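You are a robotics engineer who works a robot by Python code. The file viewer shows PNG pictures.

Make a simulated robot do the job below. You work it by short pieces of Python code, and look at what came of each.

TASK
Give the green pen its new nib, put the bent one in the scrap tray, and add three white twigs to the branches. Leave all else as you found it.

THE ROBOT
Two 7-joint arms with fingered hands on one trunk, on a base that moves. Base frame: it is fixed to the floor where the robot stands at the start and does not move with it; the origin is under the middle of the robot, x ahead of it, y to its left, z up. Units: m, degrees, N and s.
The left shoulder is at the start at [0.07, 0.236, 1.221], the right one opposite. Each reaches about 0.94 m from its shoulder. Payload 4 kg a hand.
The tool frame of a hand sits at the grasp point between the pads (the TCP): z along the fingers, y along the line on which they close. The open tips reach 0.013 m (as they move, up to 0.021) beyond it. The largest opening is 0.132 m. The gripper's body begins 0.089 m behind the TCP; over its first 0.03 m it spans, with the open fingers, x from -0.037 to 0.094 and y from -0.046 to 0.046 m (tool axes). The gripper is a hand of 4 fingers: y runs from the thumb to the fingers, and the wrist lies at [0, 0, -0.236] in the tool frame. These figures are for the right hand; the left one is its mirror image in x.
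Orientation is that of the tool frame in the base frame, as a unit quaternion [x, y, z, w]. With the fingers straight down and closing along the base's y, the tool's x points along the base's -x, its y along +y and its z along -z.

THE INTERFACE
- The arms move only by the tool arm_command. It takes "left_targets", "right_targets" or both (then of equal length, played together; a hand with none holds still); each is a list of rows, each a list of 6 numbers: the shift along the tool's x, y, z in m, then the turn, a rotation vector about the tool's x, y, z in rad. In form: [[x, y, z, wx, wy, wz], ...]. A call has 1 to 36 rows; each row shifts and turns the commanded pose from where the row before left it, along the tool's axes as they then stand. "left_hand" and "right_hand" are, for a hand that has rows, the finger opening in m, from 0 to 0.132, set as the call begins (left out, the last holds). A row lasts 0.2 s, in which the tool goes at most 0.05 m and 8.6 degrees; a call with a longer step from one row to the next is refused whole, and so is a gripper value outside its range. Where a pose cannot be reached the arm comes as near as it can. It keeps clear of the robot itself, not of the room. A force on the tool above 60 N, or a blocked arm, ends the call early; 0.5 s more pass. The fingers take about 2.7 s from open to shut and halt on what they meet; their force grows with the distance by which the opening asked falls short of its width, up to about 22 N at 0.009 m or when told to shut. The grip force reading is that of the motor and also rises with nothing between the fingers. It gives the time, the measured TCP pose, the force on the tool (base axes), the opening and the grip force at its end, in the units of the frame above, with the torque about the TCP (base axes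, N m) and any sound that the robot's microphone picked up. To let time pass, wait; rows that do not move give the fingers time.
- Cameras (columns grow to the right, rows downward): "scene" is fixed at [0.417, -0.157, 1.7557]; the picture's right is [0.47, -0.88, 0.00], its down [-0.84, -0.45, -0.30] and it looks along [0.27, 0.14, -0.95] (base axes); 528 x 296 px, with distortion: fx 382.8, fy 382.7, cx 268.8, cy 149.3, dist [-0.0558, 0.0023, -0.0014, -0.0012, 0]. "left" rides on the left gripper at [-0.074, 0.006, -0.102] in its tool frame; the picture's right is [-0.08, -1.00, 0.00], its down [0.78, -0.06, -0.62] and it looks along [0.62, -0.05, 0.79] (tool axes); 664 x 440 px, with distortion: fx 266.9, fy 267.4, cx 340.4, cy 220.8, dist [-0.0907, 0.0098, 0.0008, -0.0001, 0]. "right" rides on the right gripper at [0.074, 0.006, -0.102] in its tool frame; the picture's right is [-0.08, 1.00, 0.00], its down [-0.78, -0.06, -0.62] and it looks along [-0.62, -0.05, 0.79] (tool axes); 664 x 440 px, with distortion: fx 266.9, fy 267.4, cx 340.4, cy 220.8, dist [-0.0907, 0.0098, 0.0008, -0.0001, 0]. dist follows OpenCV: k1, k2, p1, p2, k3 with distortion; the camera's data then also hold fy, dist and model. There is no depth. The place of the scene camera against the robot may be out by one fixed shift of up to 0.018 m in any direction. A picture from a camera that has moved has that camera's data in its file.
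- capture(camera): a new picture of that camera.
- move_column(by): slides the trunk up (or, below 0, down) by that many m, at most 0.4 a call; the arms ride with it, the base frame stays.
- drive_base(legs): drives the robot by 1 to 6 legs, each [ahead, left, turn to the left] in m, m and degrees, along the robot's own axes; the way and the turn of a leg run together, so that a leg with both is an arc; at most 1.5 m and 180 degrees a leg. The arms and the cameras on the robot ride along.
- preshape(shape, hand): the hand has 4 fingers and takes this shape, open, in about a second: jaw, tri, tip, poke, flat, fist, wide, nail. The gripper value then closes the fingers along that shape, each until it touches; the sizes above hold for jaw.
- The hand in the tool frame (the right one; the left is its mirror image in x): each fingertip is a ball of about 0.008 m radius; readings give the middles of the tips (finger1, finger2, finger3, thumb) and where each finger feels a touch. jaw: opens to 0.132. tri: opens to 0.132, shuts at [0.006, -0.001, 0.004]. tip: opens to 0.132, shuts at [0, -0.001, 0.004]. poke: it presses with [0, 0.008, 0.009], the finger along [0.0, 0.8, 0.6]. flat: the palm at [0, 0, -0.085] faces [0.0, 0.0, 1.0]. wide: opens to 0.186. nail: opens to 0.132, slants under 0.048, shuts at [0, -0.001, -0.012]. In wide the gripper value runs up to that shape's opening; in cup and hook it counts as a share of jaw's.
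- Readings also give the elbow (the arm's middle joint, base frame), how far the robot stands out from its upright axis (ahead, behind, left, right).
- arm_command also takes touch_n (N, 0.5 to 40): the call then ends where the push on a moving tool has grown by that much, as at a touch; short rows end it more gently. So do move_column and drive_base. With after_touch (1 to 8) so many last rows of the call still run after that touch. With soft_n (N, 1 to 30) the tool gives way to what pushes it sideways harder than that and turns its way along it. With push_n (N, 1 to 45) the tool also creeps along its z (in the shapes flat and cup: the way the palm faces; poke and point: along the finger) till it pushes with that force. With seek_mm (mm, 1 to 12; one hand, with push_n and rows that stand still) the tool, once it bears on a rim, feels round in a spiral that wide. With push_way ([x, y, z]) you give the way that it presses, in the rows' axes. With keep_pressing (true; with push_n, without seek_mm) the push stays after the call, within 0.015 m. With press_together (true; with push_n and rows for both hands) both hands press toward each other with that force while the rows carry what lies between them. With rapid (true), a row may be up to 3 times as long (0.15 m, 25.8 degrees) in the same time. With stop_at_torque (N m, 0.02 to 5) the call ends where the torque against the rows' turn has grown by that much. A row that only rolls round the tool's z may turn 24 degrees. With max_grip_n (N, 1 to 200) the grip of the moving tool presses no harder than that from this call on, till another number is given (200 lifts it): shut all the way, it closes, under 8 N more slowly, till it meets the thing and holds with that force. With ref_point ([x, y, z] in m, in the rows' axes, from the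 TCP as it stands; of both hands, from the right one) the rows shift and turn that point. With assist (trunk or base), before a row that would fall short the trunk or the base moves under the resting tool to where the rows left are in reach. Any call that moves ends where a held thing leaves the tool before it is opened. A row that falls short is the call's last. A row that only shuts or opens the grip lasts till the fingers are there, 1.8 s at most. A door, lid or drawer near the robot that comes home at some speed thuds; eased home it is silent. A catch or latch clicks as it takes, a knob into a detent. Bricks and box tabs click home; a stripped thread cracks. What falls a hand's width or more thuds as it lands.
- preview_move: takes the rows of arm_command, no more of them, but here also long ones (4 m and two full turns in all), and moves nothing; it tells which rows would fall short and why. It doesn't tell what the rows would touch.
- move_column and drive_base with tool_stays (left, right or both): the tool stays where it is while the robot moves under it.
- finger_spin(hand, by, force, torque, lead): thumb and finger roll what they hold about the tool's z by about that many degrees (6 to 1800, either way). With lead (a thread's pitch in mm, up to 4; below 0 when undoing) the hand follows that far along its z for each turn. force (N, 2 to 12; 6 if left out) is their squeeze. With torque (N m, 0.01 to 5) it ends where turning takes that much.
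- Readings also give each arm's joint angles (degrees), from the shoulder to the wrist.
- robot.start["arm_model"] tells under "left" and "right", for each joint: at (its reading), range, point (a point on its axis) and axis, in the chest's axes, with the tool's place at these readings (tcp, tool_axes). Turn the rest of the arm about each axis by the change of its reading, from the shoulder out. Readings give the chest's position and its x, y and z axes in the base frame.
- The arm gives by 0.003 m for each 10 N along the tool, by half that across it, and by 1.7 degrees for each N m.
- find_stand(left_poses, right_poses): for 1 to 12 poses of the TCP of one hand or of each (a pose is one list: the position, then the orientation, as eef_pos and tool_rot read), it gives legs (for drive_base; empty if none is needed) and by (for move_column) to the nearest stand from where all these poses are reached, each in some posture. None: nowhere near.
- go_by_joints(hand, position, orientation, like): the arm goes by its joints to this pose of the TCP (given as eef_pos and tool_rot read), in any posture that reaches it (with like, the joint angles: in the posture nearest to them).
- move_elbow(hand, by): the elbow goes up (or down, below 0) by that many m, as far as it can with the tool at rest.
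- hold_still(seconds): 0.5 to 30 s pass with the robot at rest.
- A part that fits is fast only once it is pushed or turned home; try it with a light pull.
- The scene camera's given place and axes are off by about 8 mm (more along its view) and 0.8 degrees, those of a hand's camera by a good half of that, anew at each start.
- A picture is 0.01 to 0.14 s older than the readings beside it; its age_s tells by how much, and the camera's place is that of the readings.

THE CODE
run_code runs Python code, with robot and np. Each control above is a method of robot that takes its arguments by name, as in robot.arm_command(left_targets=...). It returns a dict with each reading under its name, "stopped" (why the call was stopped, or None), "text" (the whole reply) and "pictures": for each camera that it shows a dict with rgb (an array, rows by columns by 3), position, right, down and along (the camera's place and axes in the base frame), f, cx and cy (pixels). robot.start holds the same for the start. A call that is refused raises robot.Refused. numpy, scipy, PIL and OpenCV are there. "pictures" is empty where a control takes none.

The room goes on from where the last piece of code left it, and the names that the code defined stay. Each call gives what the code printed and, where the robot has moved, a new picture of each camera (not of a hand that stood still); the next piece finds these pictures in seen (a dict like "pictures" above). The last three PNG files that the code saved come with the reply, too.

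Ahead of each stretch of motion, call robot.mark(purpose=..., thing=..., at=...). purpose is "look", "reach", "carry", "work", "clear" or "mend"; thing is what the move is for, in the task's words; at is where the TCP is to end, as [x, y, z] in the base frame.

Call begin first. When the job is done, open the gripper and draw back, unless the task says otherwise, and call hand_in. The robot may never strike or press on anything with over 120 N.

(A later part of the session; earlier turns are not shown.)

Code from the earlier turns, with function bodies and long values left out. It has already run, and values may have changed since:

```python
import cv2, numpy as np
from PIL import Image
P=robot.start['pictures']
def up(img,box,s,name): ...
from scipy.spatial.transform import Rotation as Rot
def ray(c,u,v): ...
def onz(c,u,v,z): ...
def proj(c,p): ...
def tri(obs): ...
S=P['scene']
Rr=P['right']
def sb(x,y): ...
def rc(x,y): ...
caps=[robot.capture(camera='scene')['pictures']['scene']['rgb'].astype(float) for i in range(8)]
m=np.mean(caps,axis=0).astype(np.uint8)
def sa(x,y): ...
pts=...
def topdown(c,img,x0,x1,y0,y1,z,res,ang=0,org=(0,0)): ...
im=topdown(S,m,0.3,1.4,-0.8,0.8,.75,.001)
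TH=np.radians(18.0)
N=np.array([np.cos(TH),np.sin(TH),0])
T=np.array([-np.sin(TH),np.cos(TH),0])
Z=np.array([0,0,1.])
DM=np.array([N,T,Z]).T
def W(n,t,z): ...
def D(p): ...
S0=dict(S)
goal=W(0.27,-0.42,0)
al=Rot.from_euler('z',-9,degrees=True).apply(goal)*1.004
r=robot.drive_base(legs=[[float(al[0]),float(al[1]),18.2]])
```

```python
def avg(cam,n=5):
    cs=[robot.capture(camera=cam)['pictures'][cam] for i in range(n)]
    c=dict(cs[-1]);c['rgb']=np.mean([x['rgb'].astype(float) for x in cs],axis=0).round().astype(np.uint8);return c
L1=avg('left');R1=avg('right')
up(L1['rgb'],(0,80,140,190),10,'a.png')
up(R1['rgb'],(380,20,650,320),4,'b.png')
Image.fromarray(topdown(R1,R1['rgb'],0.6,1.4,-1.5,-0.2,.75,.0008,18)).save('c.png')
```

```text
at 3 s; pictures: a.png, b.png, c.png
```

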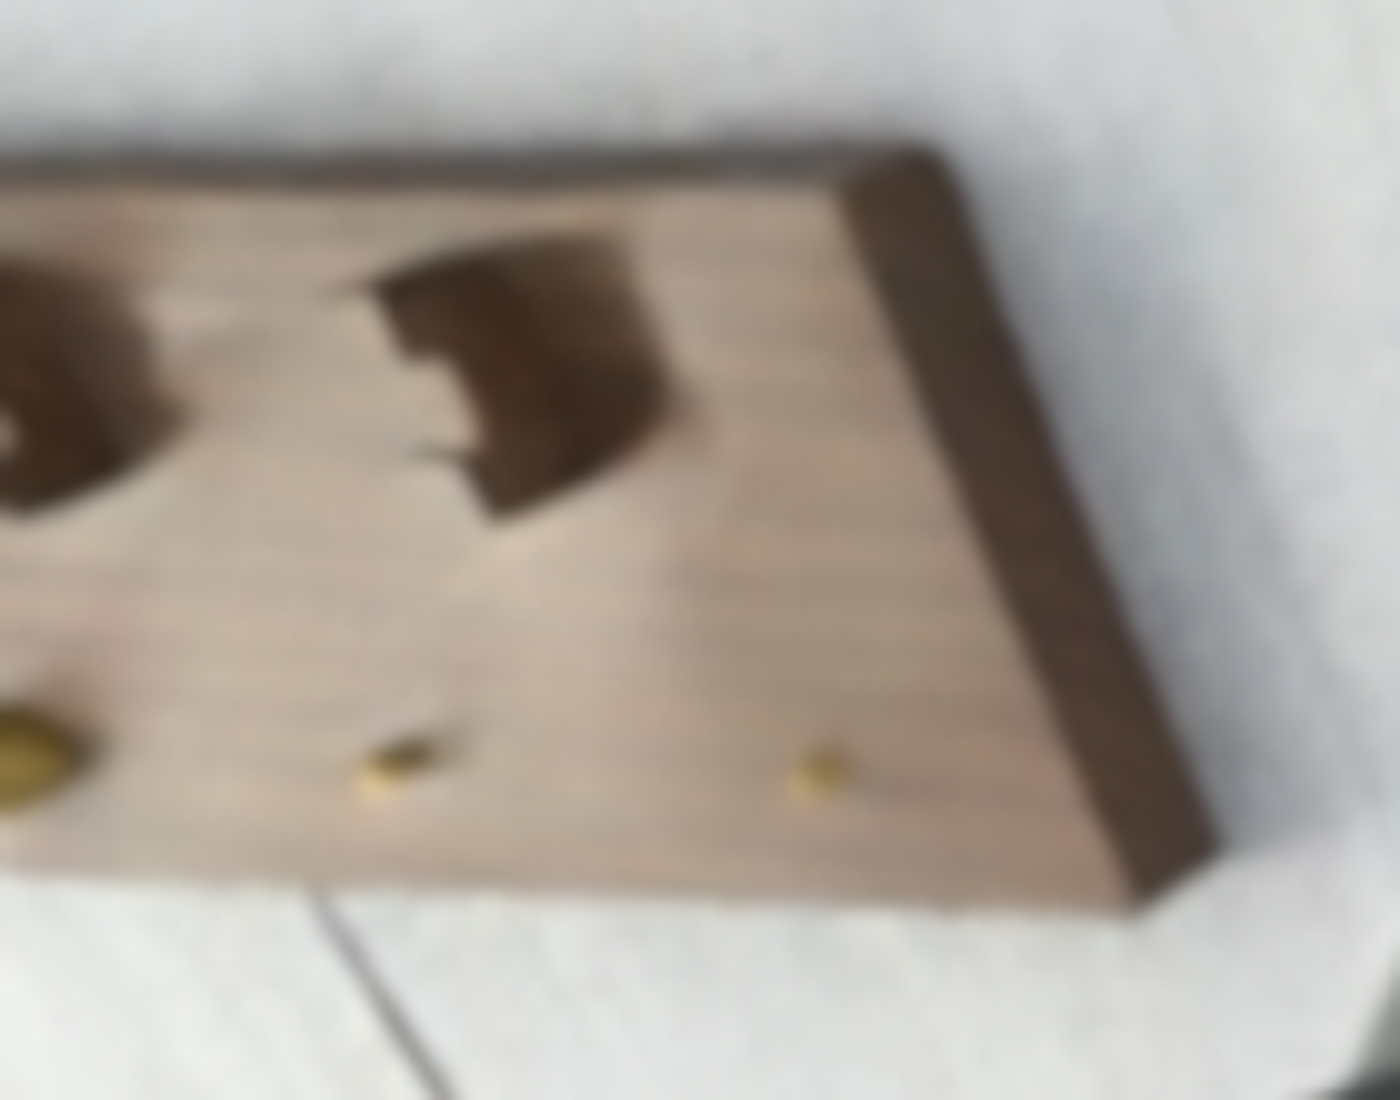

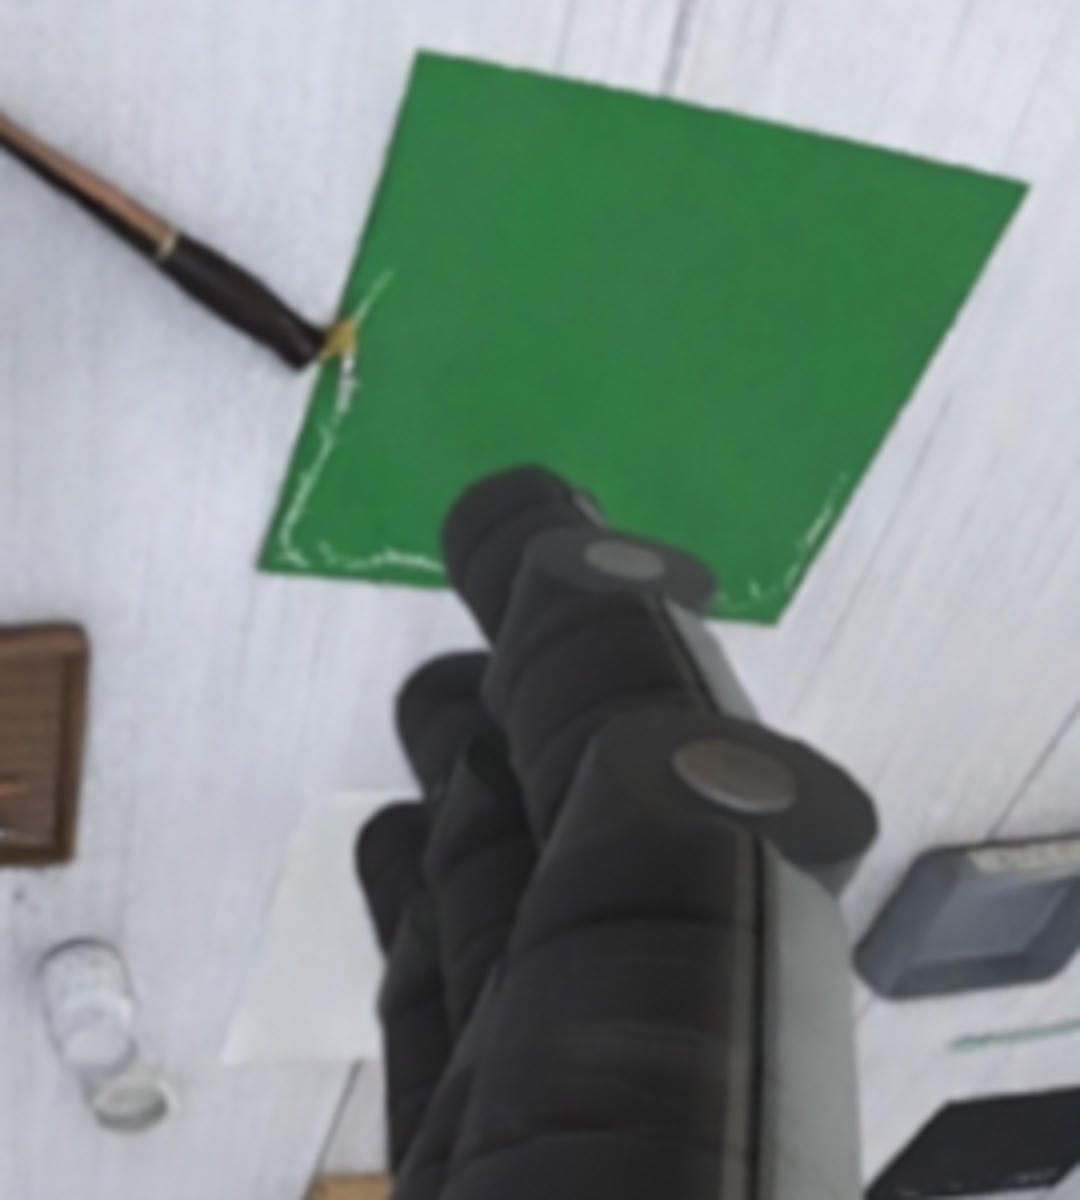

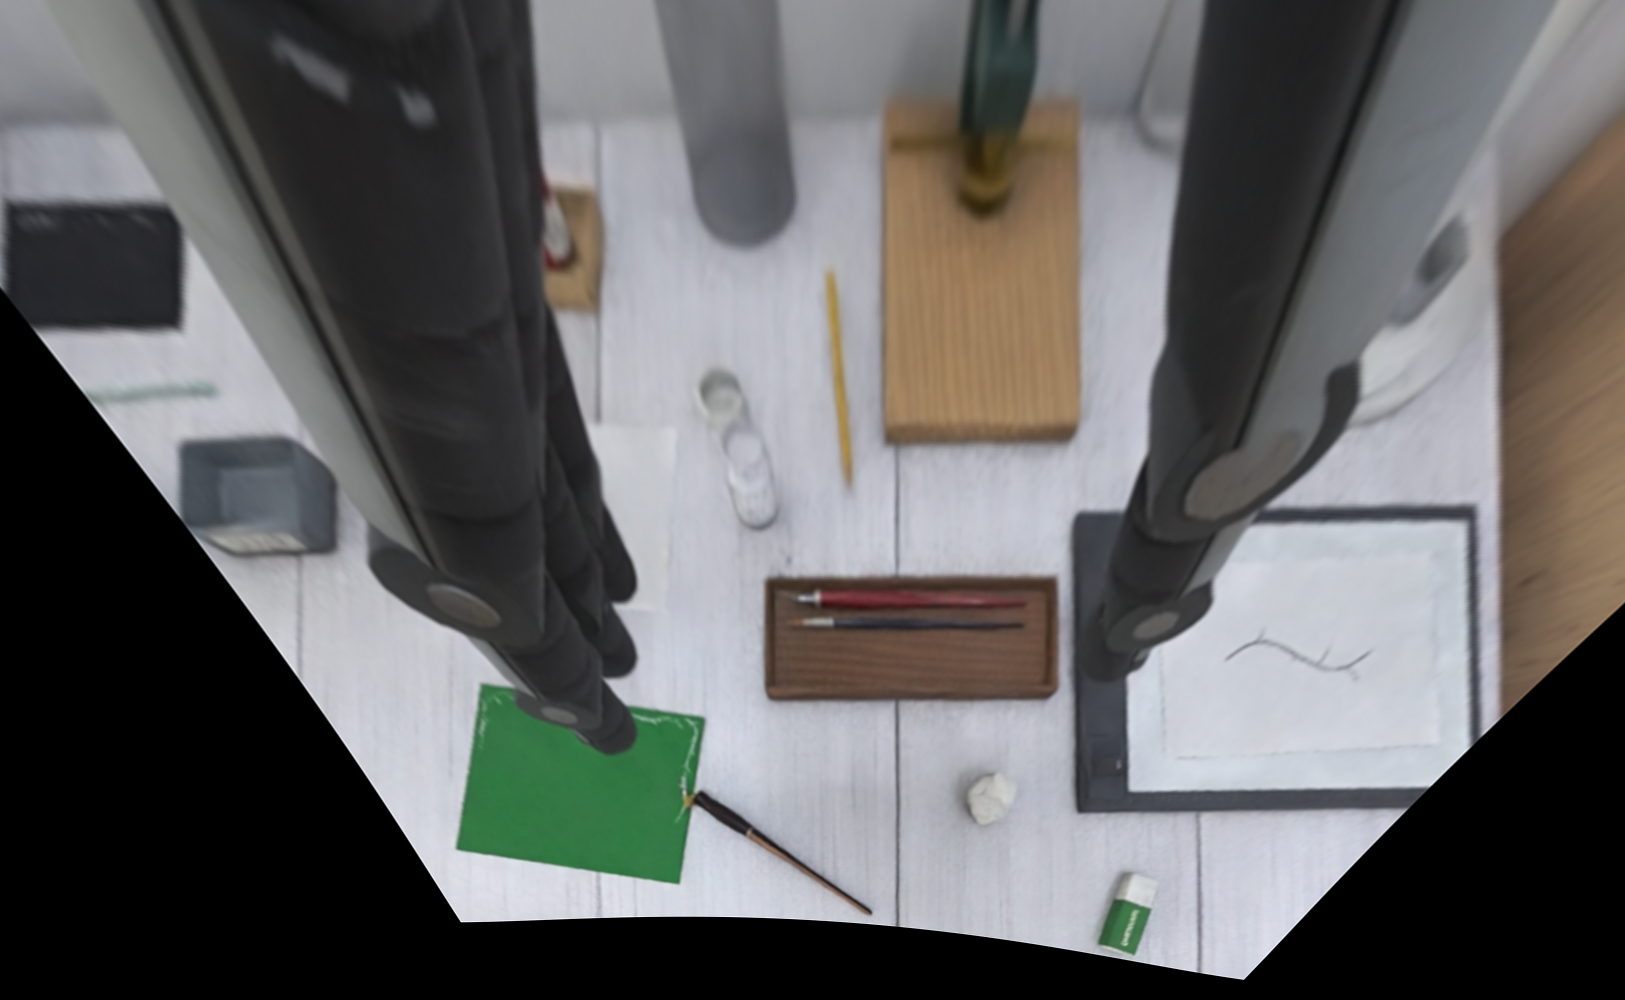

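```python
from scipy.spatial.transform import Slerp
ST={'r':r}
def pose(h,rr=None):
    rr=rr or ST['r']; return np.array(rr[h+'_eef_pos'],float),Rot.from_quat(rr[h+'_tool_rot'])
def tool(xd,zd):
    """tool rotation from tool x and z directions given in desk axes (n,t,z)"""
    z=np.array(zd,float);z/=np.linalg.norm(z);x=np.array(xd,float);x-=z*(x@z);x/=np.linalg.norm(x)
    return Rot.from_matrix(DM@np.array([x,np.cross(z,x),z]).T)
def path(start,wps,vmax=0.04,amax=7.5,n=None,smooth=True,nmin=2):
    """poses along waypoints, corners rounded, eased ends"""
    ps=[start[0]]+[np.array(w[0]) for w in wps];rs=[start[1]]+[w[1] for w in wps]
    L=[max(np.linalg.norm(ps[i+1]-ps[i])/vmax,np.degrees((rs[i].inv()*rs[i+1]).magnitude())/amax,1e-3) for i in range(len(wps))]
    s=np.r_[0,np.cumsum(L)];tot=s[-1]
    if n is None: n=max(nmin,int(np.ceil(tot+(2 if smooth and tot>2 else 0))))
    if smooth and n>=4:
        w=np.ones(n);w[0]=w[-1]=.35;w[1]=w[-2]=.75
    else: w=np.ones(n)
    u=np.cumsum(w)/w.sum()*tot;u[-1]=tot
    sl=Slerp(s,Rot.concatenate(rs));PP=np.array(ps)
    f=lambda x:np.array([np.interp(x,s,PP[:,k]) for k in range(3)])
    out=[]
    for x in u:
        d=min(0.8,x,tot-x) if len(wps)>1 else 0
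        p=(f(x-d)+f(x)*2+f(x+d))/4
        out.append((p,sl(min(x,tot))))
    return out
def rows(start,poses):
    p,R=start;o=[]
    for q,Q in poses:
        o.append([float(a) for a in np.r_[R.inv().apply(q-p),(R.inv()*Q).as_rotvec()]]);p,R=q,Q
    return o
def brief(rr,hs=('left','right')):
    print('t',rr.get('time_s'),'stopped:',rr['stopped'])
    for h in hs:
        p,R=pose(h,rr);M=DM.T@R.as_matrix()
        print(h,'D',D(p),'x',M[:,0].round(3),'z',M[:,2].round(3),'F',D(rr[h+'_wrist_force']).round(2),'tq',rr[h+'_torque'],'gap',rr[h+'_finger_gap'],'gf',rr[h+'_finger_force'],'q',rr[h+'_joint angles'])
    known=('time_s','left_','right_','trunk travel','robot x','stands out','chest ')
    for l in rr['text'].split('\n'):
        if not l.startswith(known) or 'touch' in l or 'mean' in l: print('  >',l)
def cmd(**kw):
    rr=robot.arm_command(**kw);ST['r']=rr;return rr
def plan(left=None,right=None,vmax=0.04,amax=7.5,hold=0,smooth=True):
    hs={h:w for h,w in (('left',left),('right',right)) if w}
    n=max(len(path(pose(h),w,vmax,amax,smooth=smooth)) for h,w in hs.items())
    return {h+'_targets':rows(pose(h),path(pose(h),w,vmax,amax,n=n,smooth=smooth))+[[0.]*6]*hold for h,w in hs.items()}
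def go(left=None,right=None,vmax=0.04,amax=7.5,hold=0,smooth=True,**kw):
    a=plan(left,right,vmax,amax,hold,smooth)
    rr=cmd(**a,**kw);brief(rr,[k[:-8] for k in a]);return rr
def prev(left=None,right=None,**kw):
    print(robot.preview_move(**plan(left,right,**kw))['text'])
tgt=(W(0.70,0.045,0.865),tool([-1,0,0],[0,0,-1]))
prev(left=[tgt])
```

```text
every row is in reach
left fingertips at the last pose, as now bent (base frame): [[0.65, 0.338, 0.86], [0.628, 0.331, 0.86], [0.606, 0.323, 0.86], [0.674, 0.188, 0.861]]
at 3 s; pictures: scene
```

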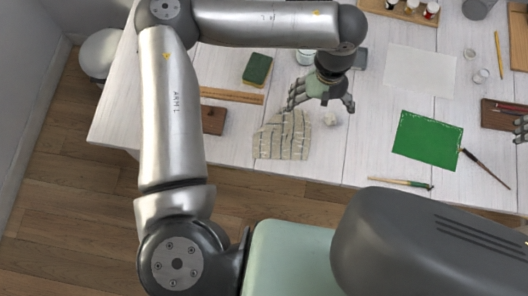

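```python
RA=tool([0,1,0],[0,0,-1])
tg=[(W(0.635,-0.675,0.815),RA)]
a=plan(right=tg)
pv=robot.preview_move(**a);print(pv['text'])
if 'every row is in reach' in pv['text']:
    robot.mark(purpose='reach',thing='green pen',at=list(tg[0][0]))
    go(right=tg,right_hand=0.07)
    R2=avg('right');print(proj(R2,W(0.632,-0.67,0.756)))
    u,v=proj(R2,W(0.632,-0.66,0.756)).astype(int)
    up(R2['rgb'],(u-60,max(0,v-60),u+60,v+60),10,'a.png')
```

```text
every row is in reach
right fingertips at the last pose, as now bent (base frame): [[0.874, -0.398, 0.811], [0.881, -0.42, 0.811], [0.889, -0.442, 0.811], [0.74, -0.467, 0.812]]
t 7.3 stopped: None
right D [ 0.6354 -0.6715  0.8163] x [-0.004  1.    -0.   ] z [ 0.003 -0.    -1.   ] F [-0.1   0.66  0.1 ] tq [-0.01, 0.0, -0.01] gap 0.0697 gf 0.0 q [-62.6, 136.0, 32.4, 133.0, -49.0, -9.0, 165.7]
  > right joints allow a turn about the tool's z of: [0.0, -340.0]
[334.7555 154.2679]
at 7 s; pictures: scene, right, a.png
```

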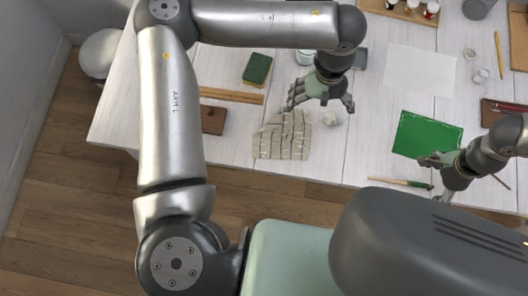

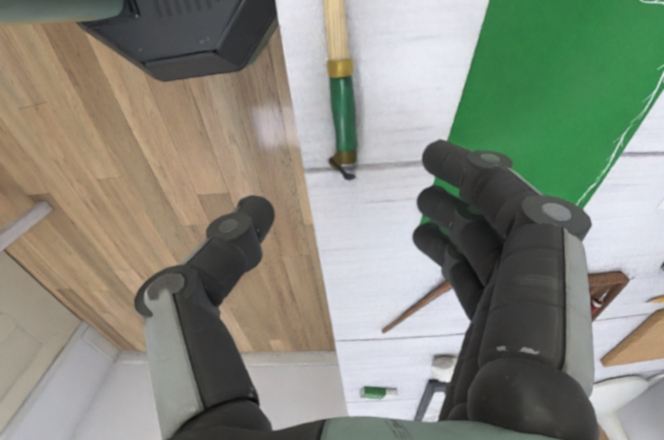

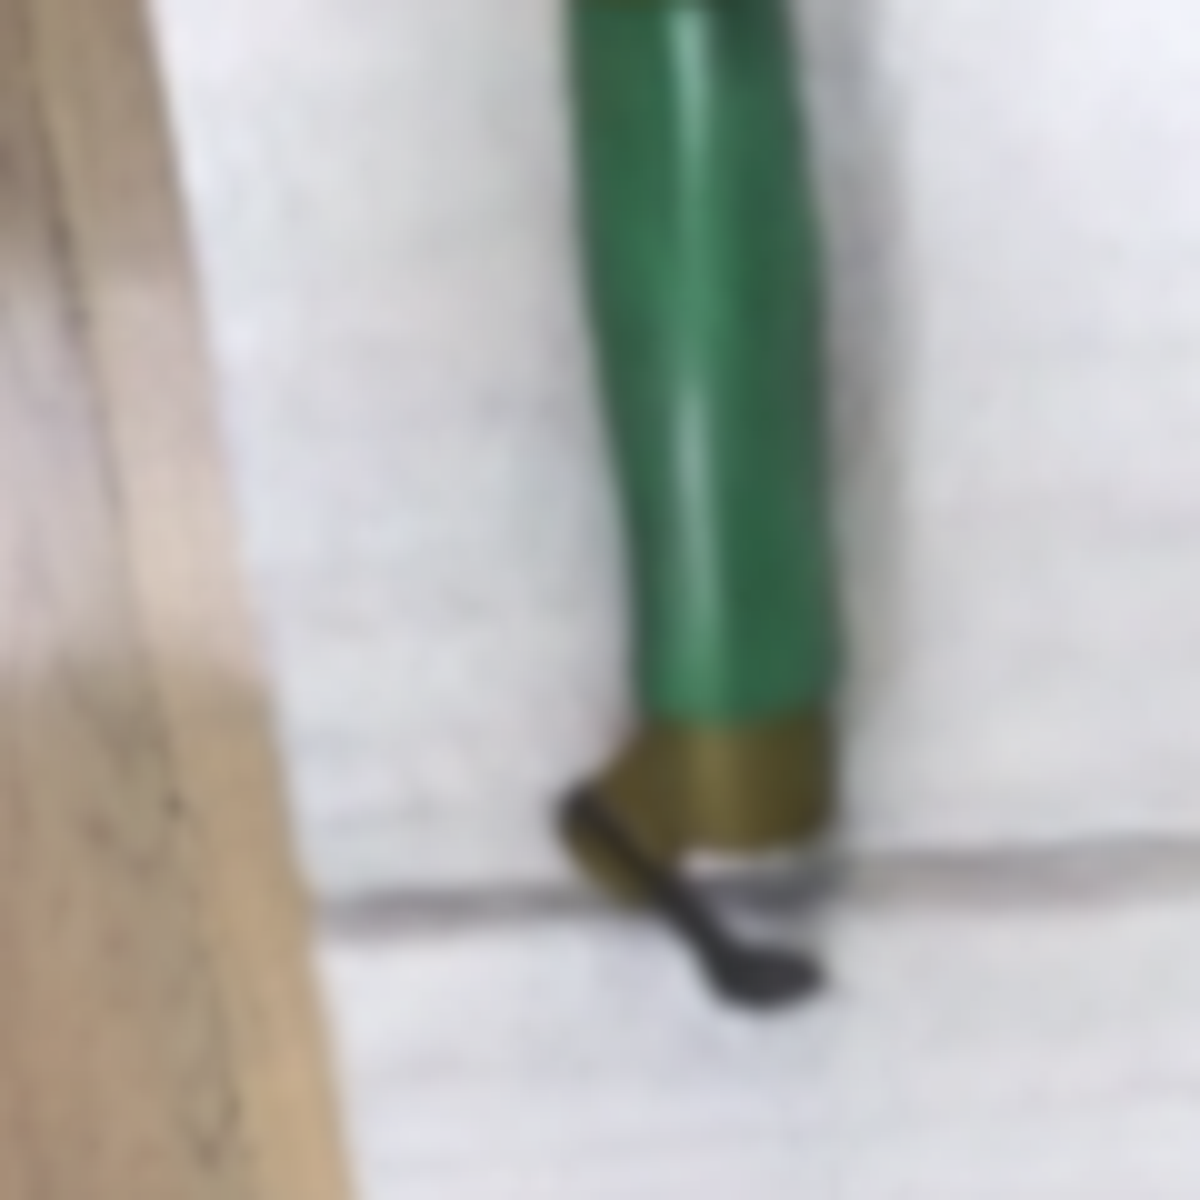

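```python
tg=[(W(0.695,0.03,0.835),tool([-1,0,0],[0,0,-1]))]
pv=robot.preview_move(**plan(left=tg));print(pv['text'])
if 'every row is in reach' in pv['text']:
    robot.mark(purpose='look',thing='new nib',at=list(tg[0][0]))
    go(left=[(W(0.73,-0.15,0.88),tg[0][1])]+tg)
    L2=avg('left')
    u,v=proj(L2,W(0.705,0.01,0.77)).astype(int)
    up(L2['rgb'],(u-130,max(0,v-80),u+130,v+80),6,'a.png')
```

```text
every row is in reach
left fingertips at the last pose, as now bent (base frame): [[0.651, 0.322, 0.831], [0.629, 0.315, 0.831], [0.607, 0.308, 0.831], [0.675, 0.172, 0.832]]
t 10.8 stopped: None
left D [0.6952 0.0317 0.8351] x [-1.     0.005  0.002] z [-0.002 -0.002 -1.   ] F [-0.63 -0.    1.  ] tq [-0.02, 0.01, 0.0] gap 0.1319 gf 0.0 q [108.5, 75.1, -125.5, 109.5, -71.8, -1.3, -147.8]
  > left joints allow a turn about the tool's z of: [20.0, -320.0]
at 11 s; pictures: scene, left, a.png
```

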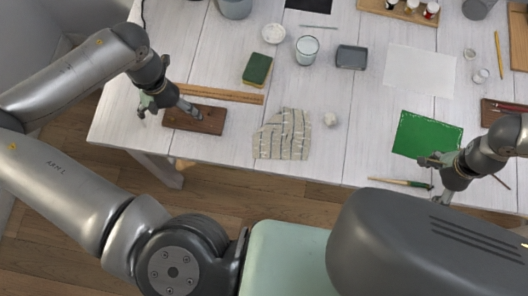

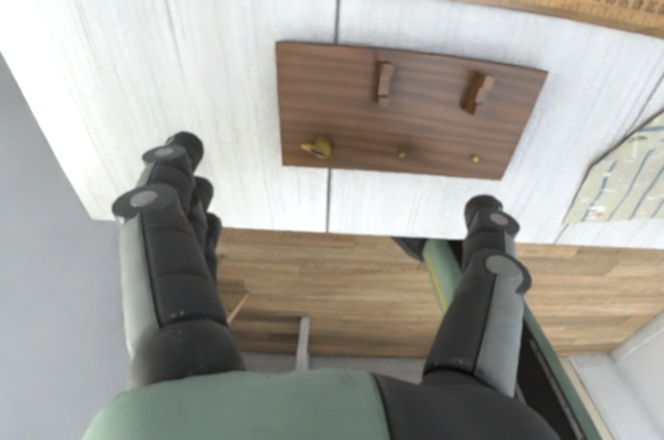

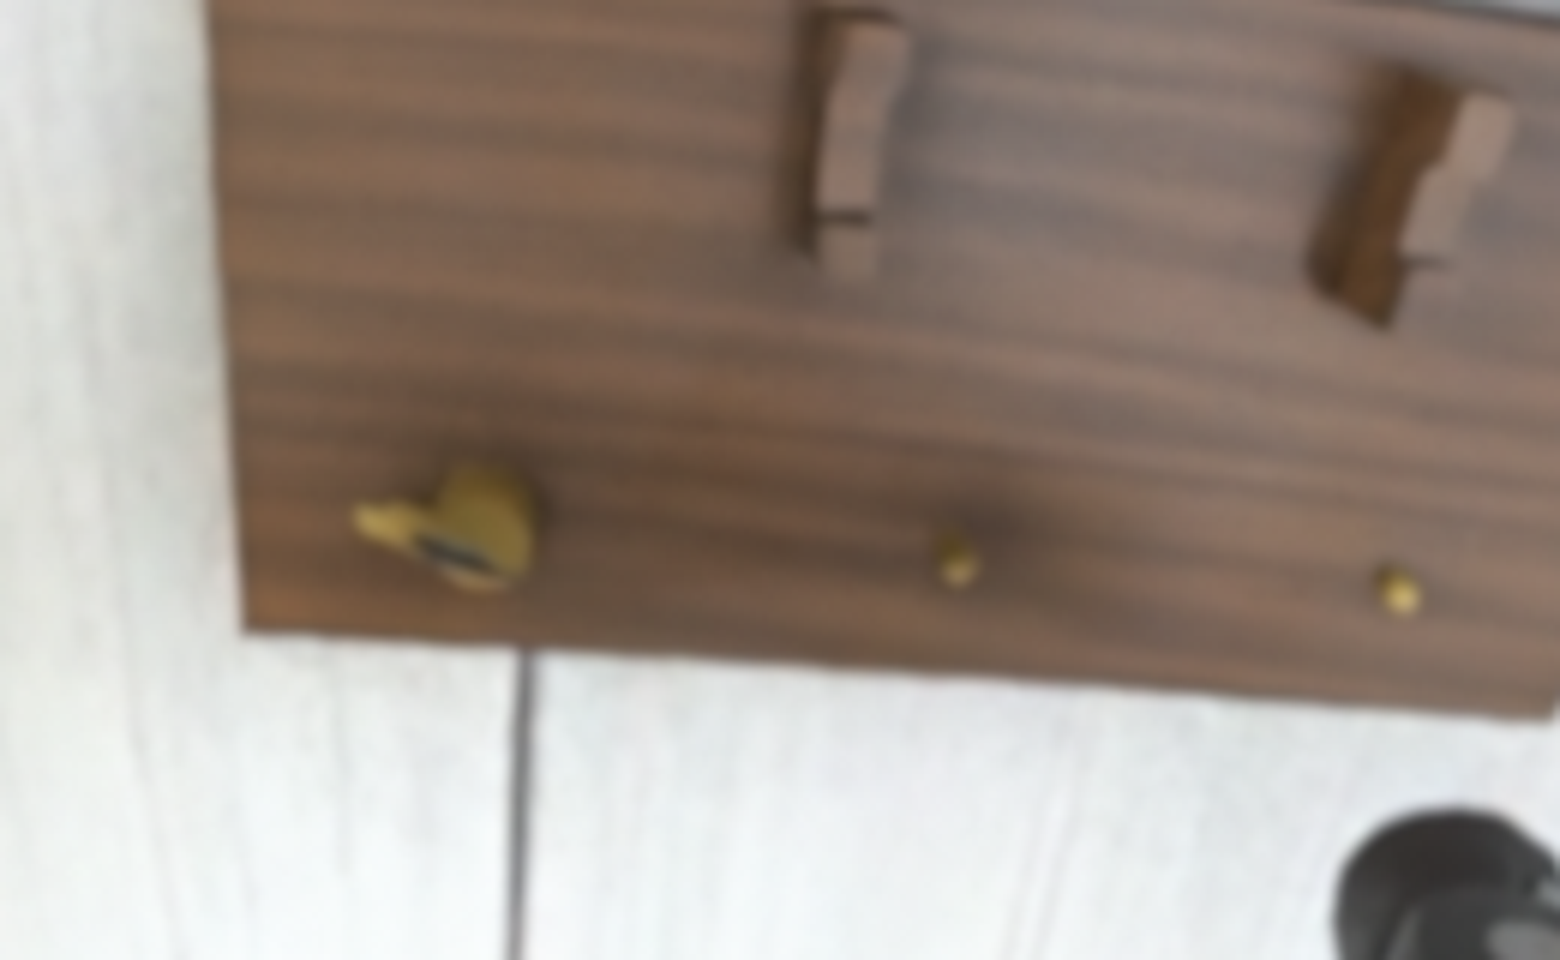

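```python
def zoom(c,u,v,hw,s,name,hh=None,sharp=0,gain=1.0,marks=(),grid=10,gamma=1.0):
    hh=hh or hw
    img=c['rgb'].astype(np.float32)
    if sharp:
        b=cv2.GaussianBlur(img,(0,0),1.2);img=img+sharp*(img-b)
    u=int(round(u));v=int(round(v))
    M=np.array([[1/s,0,u-hw],[0,1/s,v-hh]],float)
    o=cv2.warpAffine(img,M,(int(2*hw*s),int(2*hh*s)),flags=cv2.INTER_CUBIC|cv2.WARP_INVERSE_MAP)
    o=(255*(np.clip(o*gain,0,255)/255)**gamma).astype(np.uint8).copy()
    for x in range((u-hw)//grid*grid+grid,u+hw,grid):
        X=int((x-u+hw)*s);cv2.line(o,(X,0),(X,12),(255,0,0),1);cv2.putText(o,str(x),(X-15,28),0,.5,(255,0,0),1)
    for y in range((v-hh)//grid*grid+grid,v+hh,grid):
        Y=int((y-v+hh)*s);cv2.line(o,(0,Y),(12,Y),(255,0,0),1);cv2.putText(o,str(y),(14,Y+5),0,.5,(255,0,0),1)
    for mk in marks:
        cv2.circle(o,(int(round((mk[0]-u+hw)*s)),int(round((mk[1]-v+hh)*s))),2,(255,0,255),-1)
    if name: Image.fromarray(o).save(name)
    print('zoom',name,'px = %d + X/%g, %d + Y/%g'%(u-hw,s,v-hh,s))
    return o
L2=avg('left',12);R2=avg('right',12)
zoom(L2,318,150,25,20,'a.png',sharp=1.5,gain=1.3)
zoom(R2,343,165,25,20,'b.png',sharp=1.5,gamma=.7)
zoom(L1,570,228,25,20,'c.png',hh=15,sharp=1.5,gamma=.7);
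```

```text
zoom a.png px = 293 + X/20, 125 + Y/20
zoom b.png px = 318 + X/20, 140 + Y/20
zoom c.png px = 545 + X/20, 213 + Y/20
at 11 s; pictures: a.png, b.png, c.png
```

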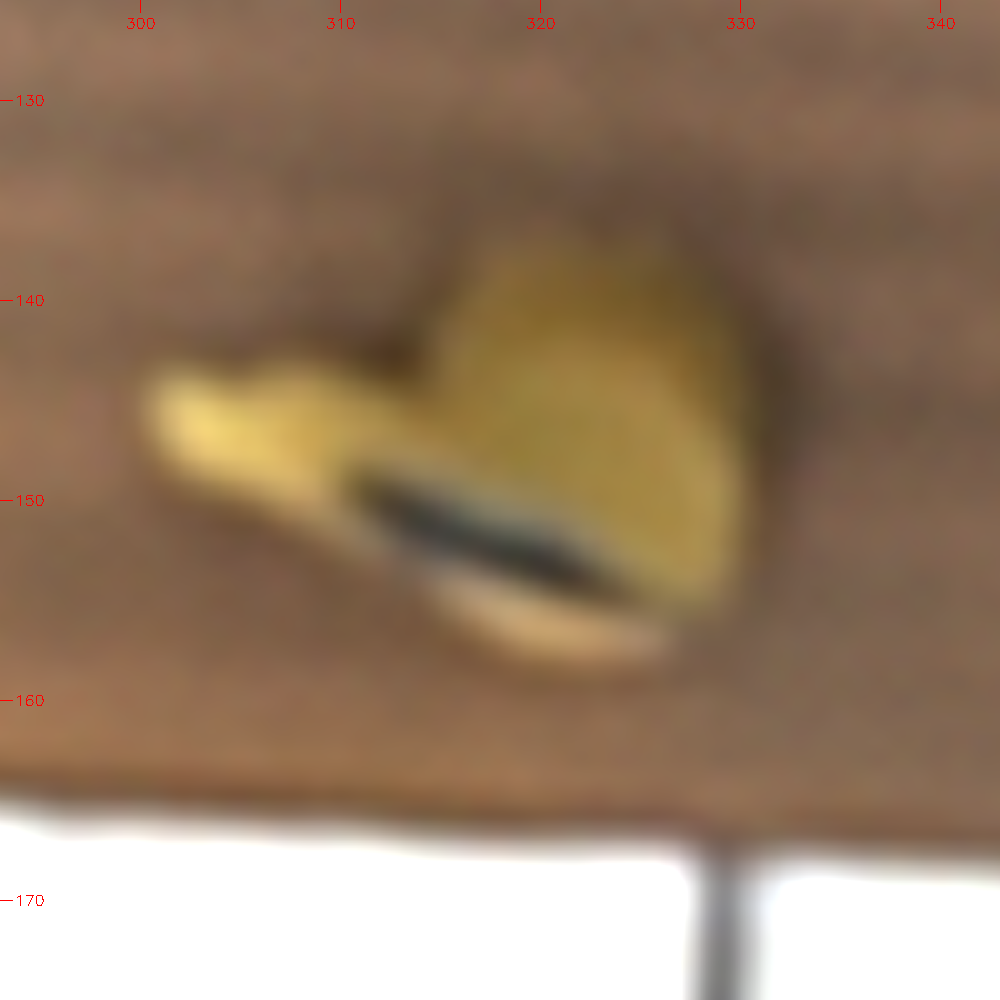

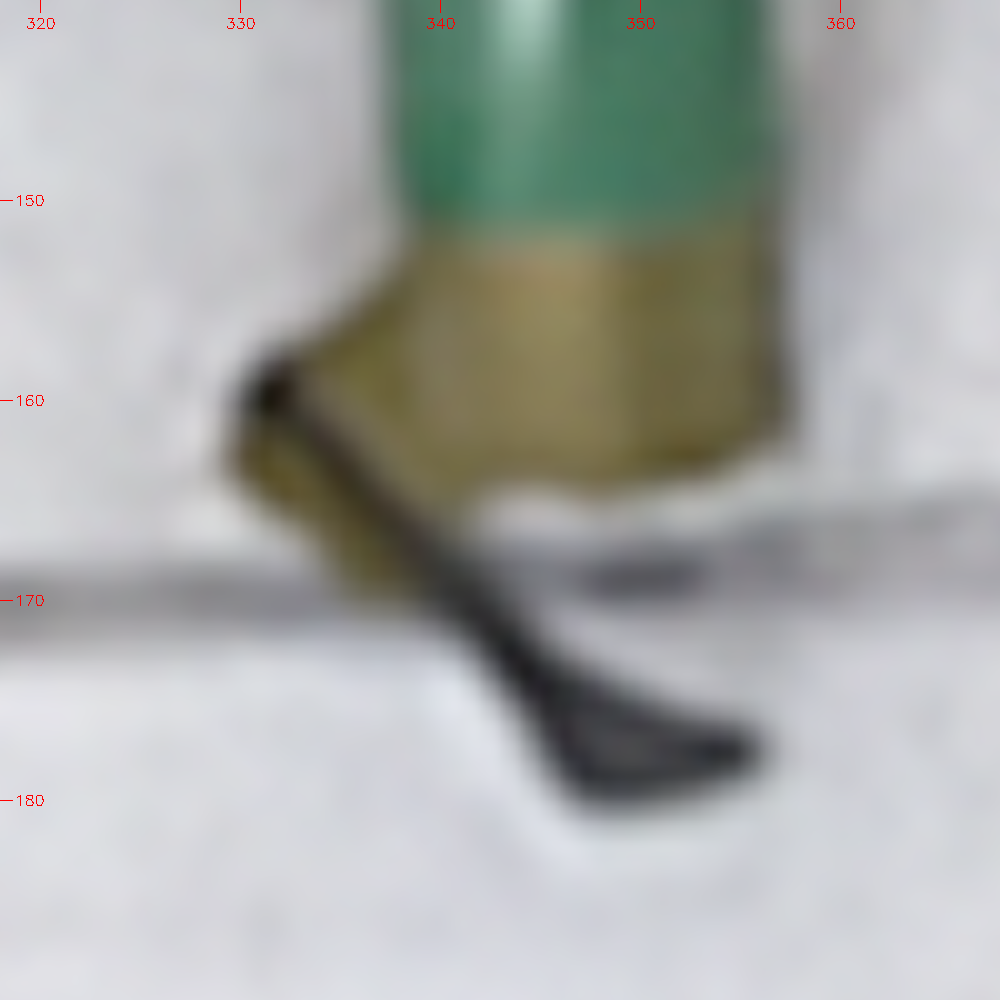

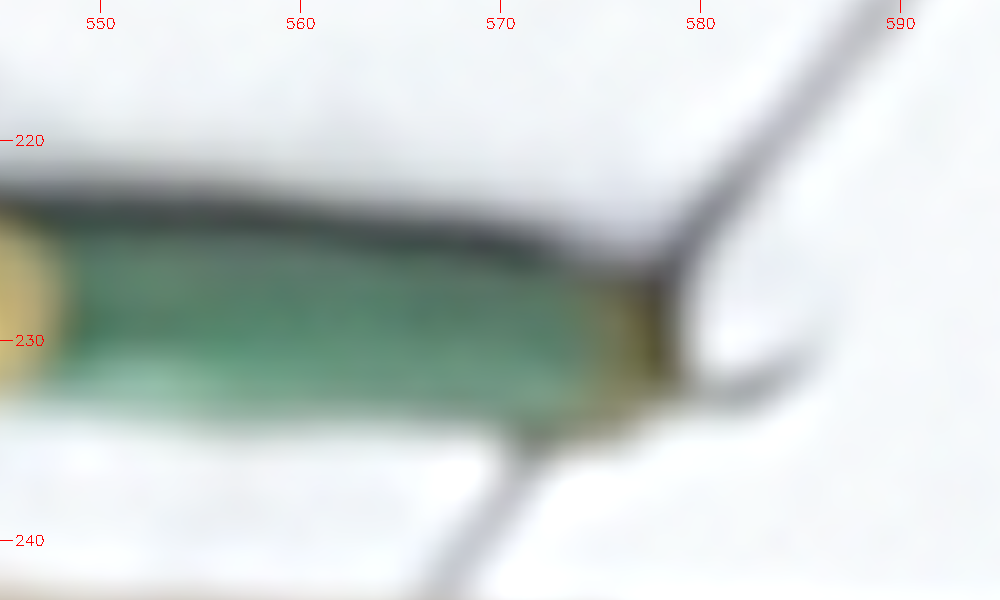

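```python
def triD(obs):
    p,e=tri(obs);return D(p),np.round(e,4)
print('far right top',triD([(L1,83.3,98.5),(L2,547,70)]))
print('near right top',triD([(L1,113,170.7),(L2,501,180)]))
print('pin1',triD([(L1,37.3,157.7),(L2,401.8,154.5)]))
print('pin2',triD([(L1,81,157.5),(L2,475.5,159)]))
print('collar front L1/R2',triD([(L1,578,229.5),(R2,348,162)]))
print('bent tip',triD([(L1,586,230),(R2,356.5,177.5)]))
for n_,(u,v) in dict(top=(334.5,0),ring=(340.3,66),g=(343.5,105),gf=(347.3,148),cf=(348,161)).items(): print(n_,D(onz(R2,u,v,.7565)))
zoom(R2,345,95,60,6,'a.png',hh=95)
zoom(R1,405,280,32,16,'b.png',sharp=1.5,gamma=2)
zoom(S0,475,66,22,22,'c.png',sharp=1,gamma=2);
```

```text
far right top (array([ 0.7576, -0.0976,  0.7563]), array([0.0005, 0.0005]))
near right top (array([ 0.6789, -0.0981,  0.7578]), array([0.0009, 0.0009]))
pin1 (array([ 0.6943, -0.0134,  0.7624]), array([0.0005, 0.0005]))
pin2 (array([ 0.6953, -0.0688,  0.7608]), array([0.0007, 0.0007]))
collar front L1/R2 (array([ 0.6393, -0.675 ,  0.7516]), array([0.0016, 0.0016]))
bent tip (array([ 0.6436, -0.6833,  0.7566]), array([0.0031, 0.0031]))
top [ 0.6391 -0.5864  0.7565]
ring [ 0.6397 -0.6166  0.7565]
g [ 0.64   -0.6374  0.7565]
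gf [ 0.6406 -0.6641  0.7565]
cf [ 0.6406 -0.6732  0.7565]
zoom a.png px = 285 + X/6, 0 + Y/6
zoom b.png px = 373 + X/16, 248 + Y/16
zoom c.png px = 453 + X/22, 44 + Y/22
at 11 s; pictures: a.png, b.png, c.png
```

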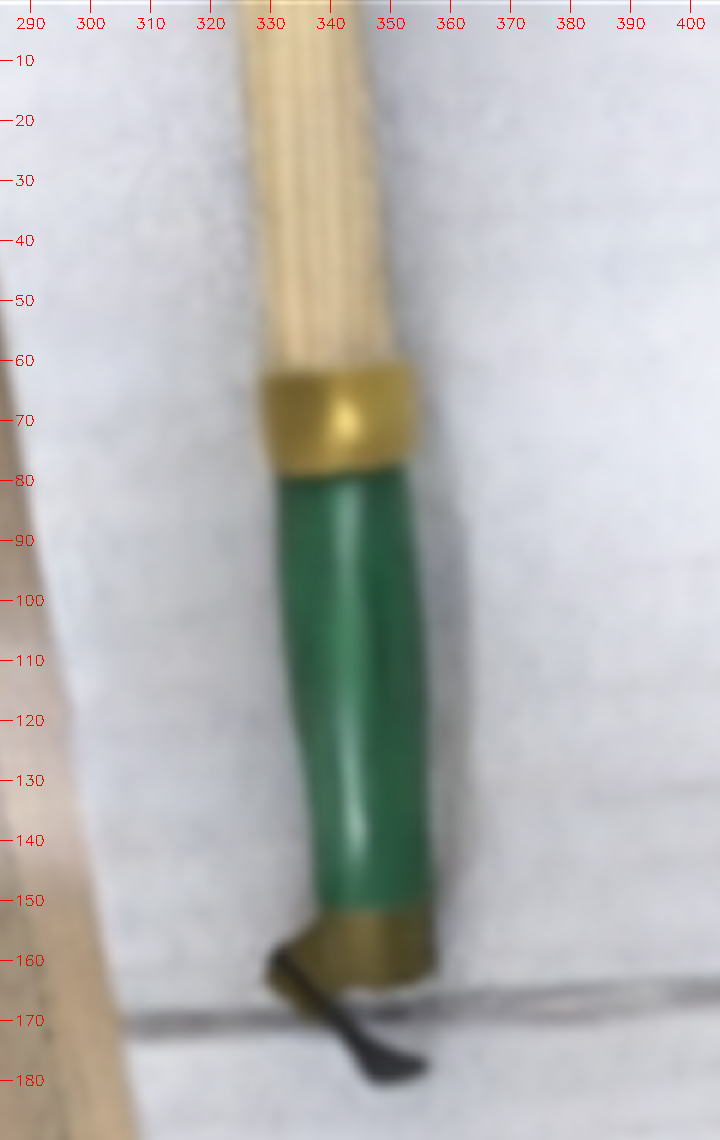

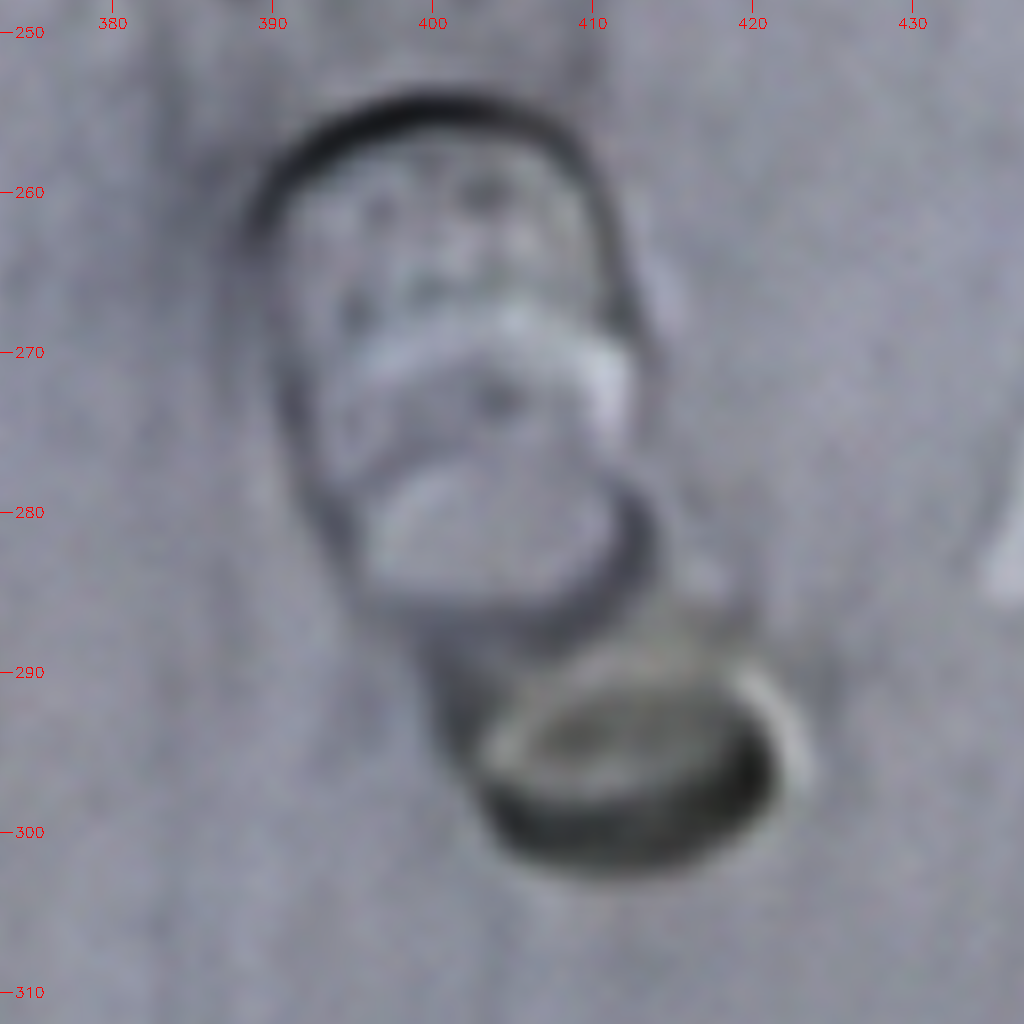

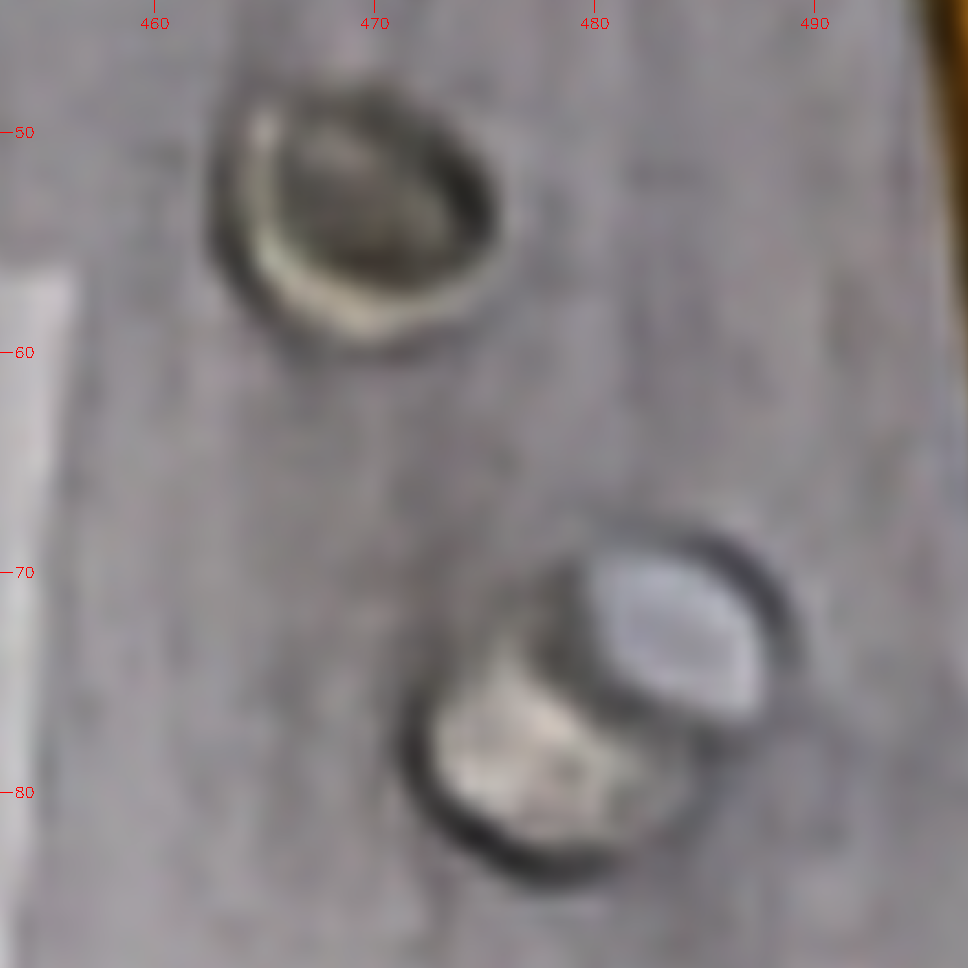

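```python
def tipsW(h,rr=None):
    rr=rr or ST['r'];p,R=pose(h,rr);return p+R.apply(np.array(rr[h+'_fingertips']))
def ball_outline(c,p,rad,n=40):
    d=p-np.array(c['position']);L=np.linalg.norm(d);d/=L
    a=np.cross(d,[.3,.5,.8]);a/=np.linalg.norm(a);b=np.cross(d,a)
    th=np.linspace(0,2*np.pi,n,endpoint=False);k=rad/np.sqrt(1-(rad/L)**2)
    return proj(c,p+k*(np.outer(np.cos(th),a)+np.outer(np.sin(th),b)))
print(ST['r']['right_fingertips'],ST['r']['left_fingertips'])
mk=np.vstack([ball_outline(R2,p,.008) for p in tipsW('right')])
zoom(R2,345,205,130,6,'a.png',hh=75,marks=mk,gamma=.6)
mk=np.vstack([ball_outline(L2,p,.008) for p in tipsW('left')])
zoom(L2,335,190,190,4,'b.png',hh=75,marks=mk,gamma=.6);
```

```text
[[0.023, 0.0426, 0.0055], [0.0002, 0.0433, 0.0048], [-0.0237, 0.0433, 0.0053], [-0.0002, -0.0452, 0.0025]] [[-0.0226, 0.0739, 0.0056], [-0.0005, 0.0742, 0.0045], [0.0231, 0.0735, 0.0051], [0.001, -0.0762, 0.0034]]
zoom a.png px = 215 + X/6, 130 + Y/6
zoom b.png px = 145 + X/4, 115 + Y/4
at 11 s; pictures: a.png, b.png
```

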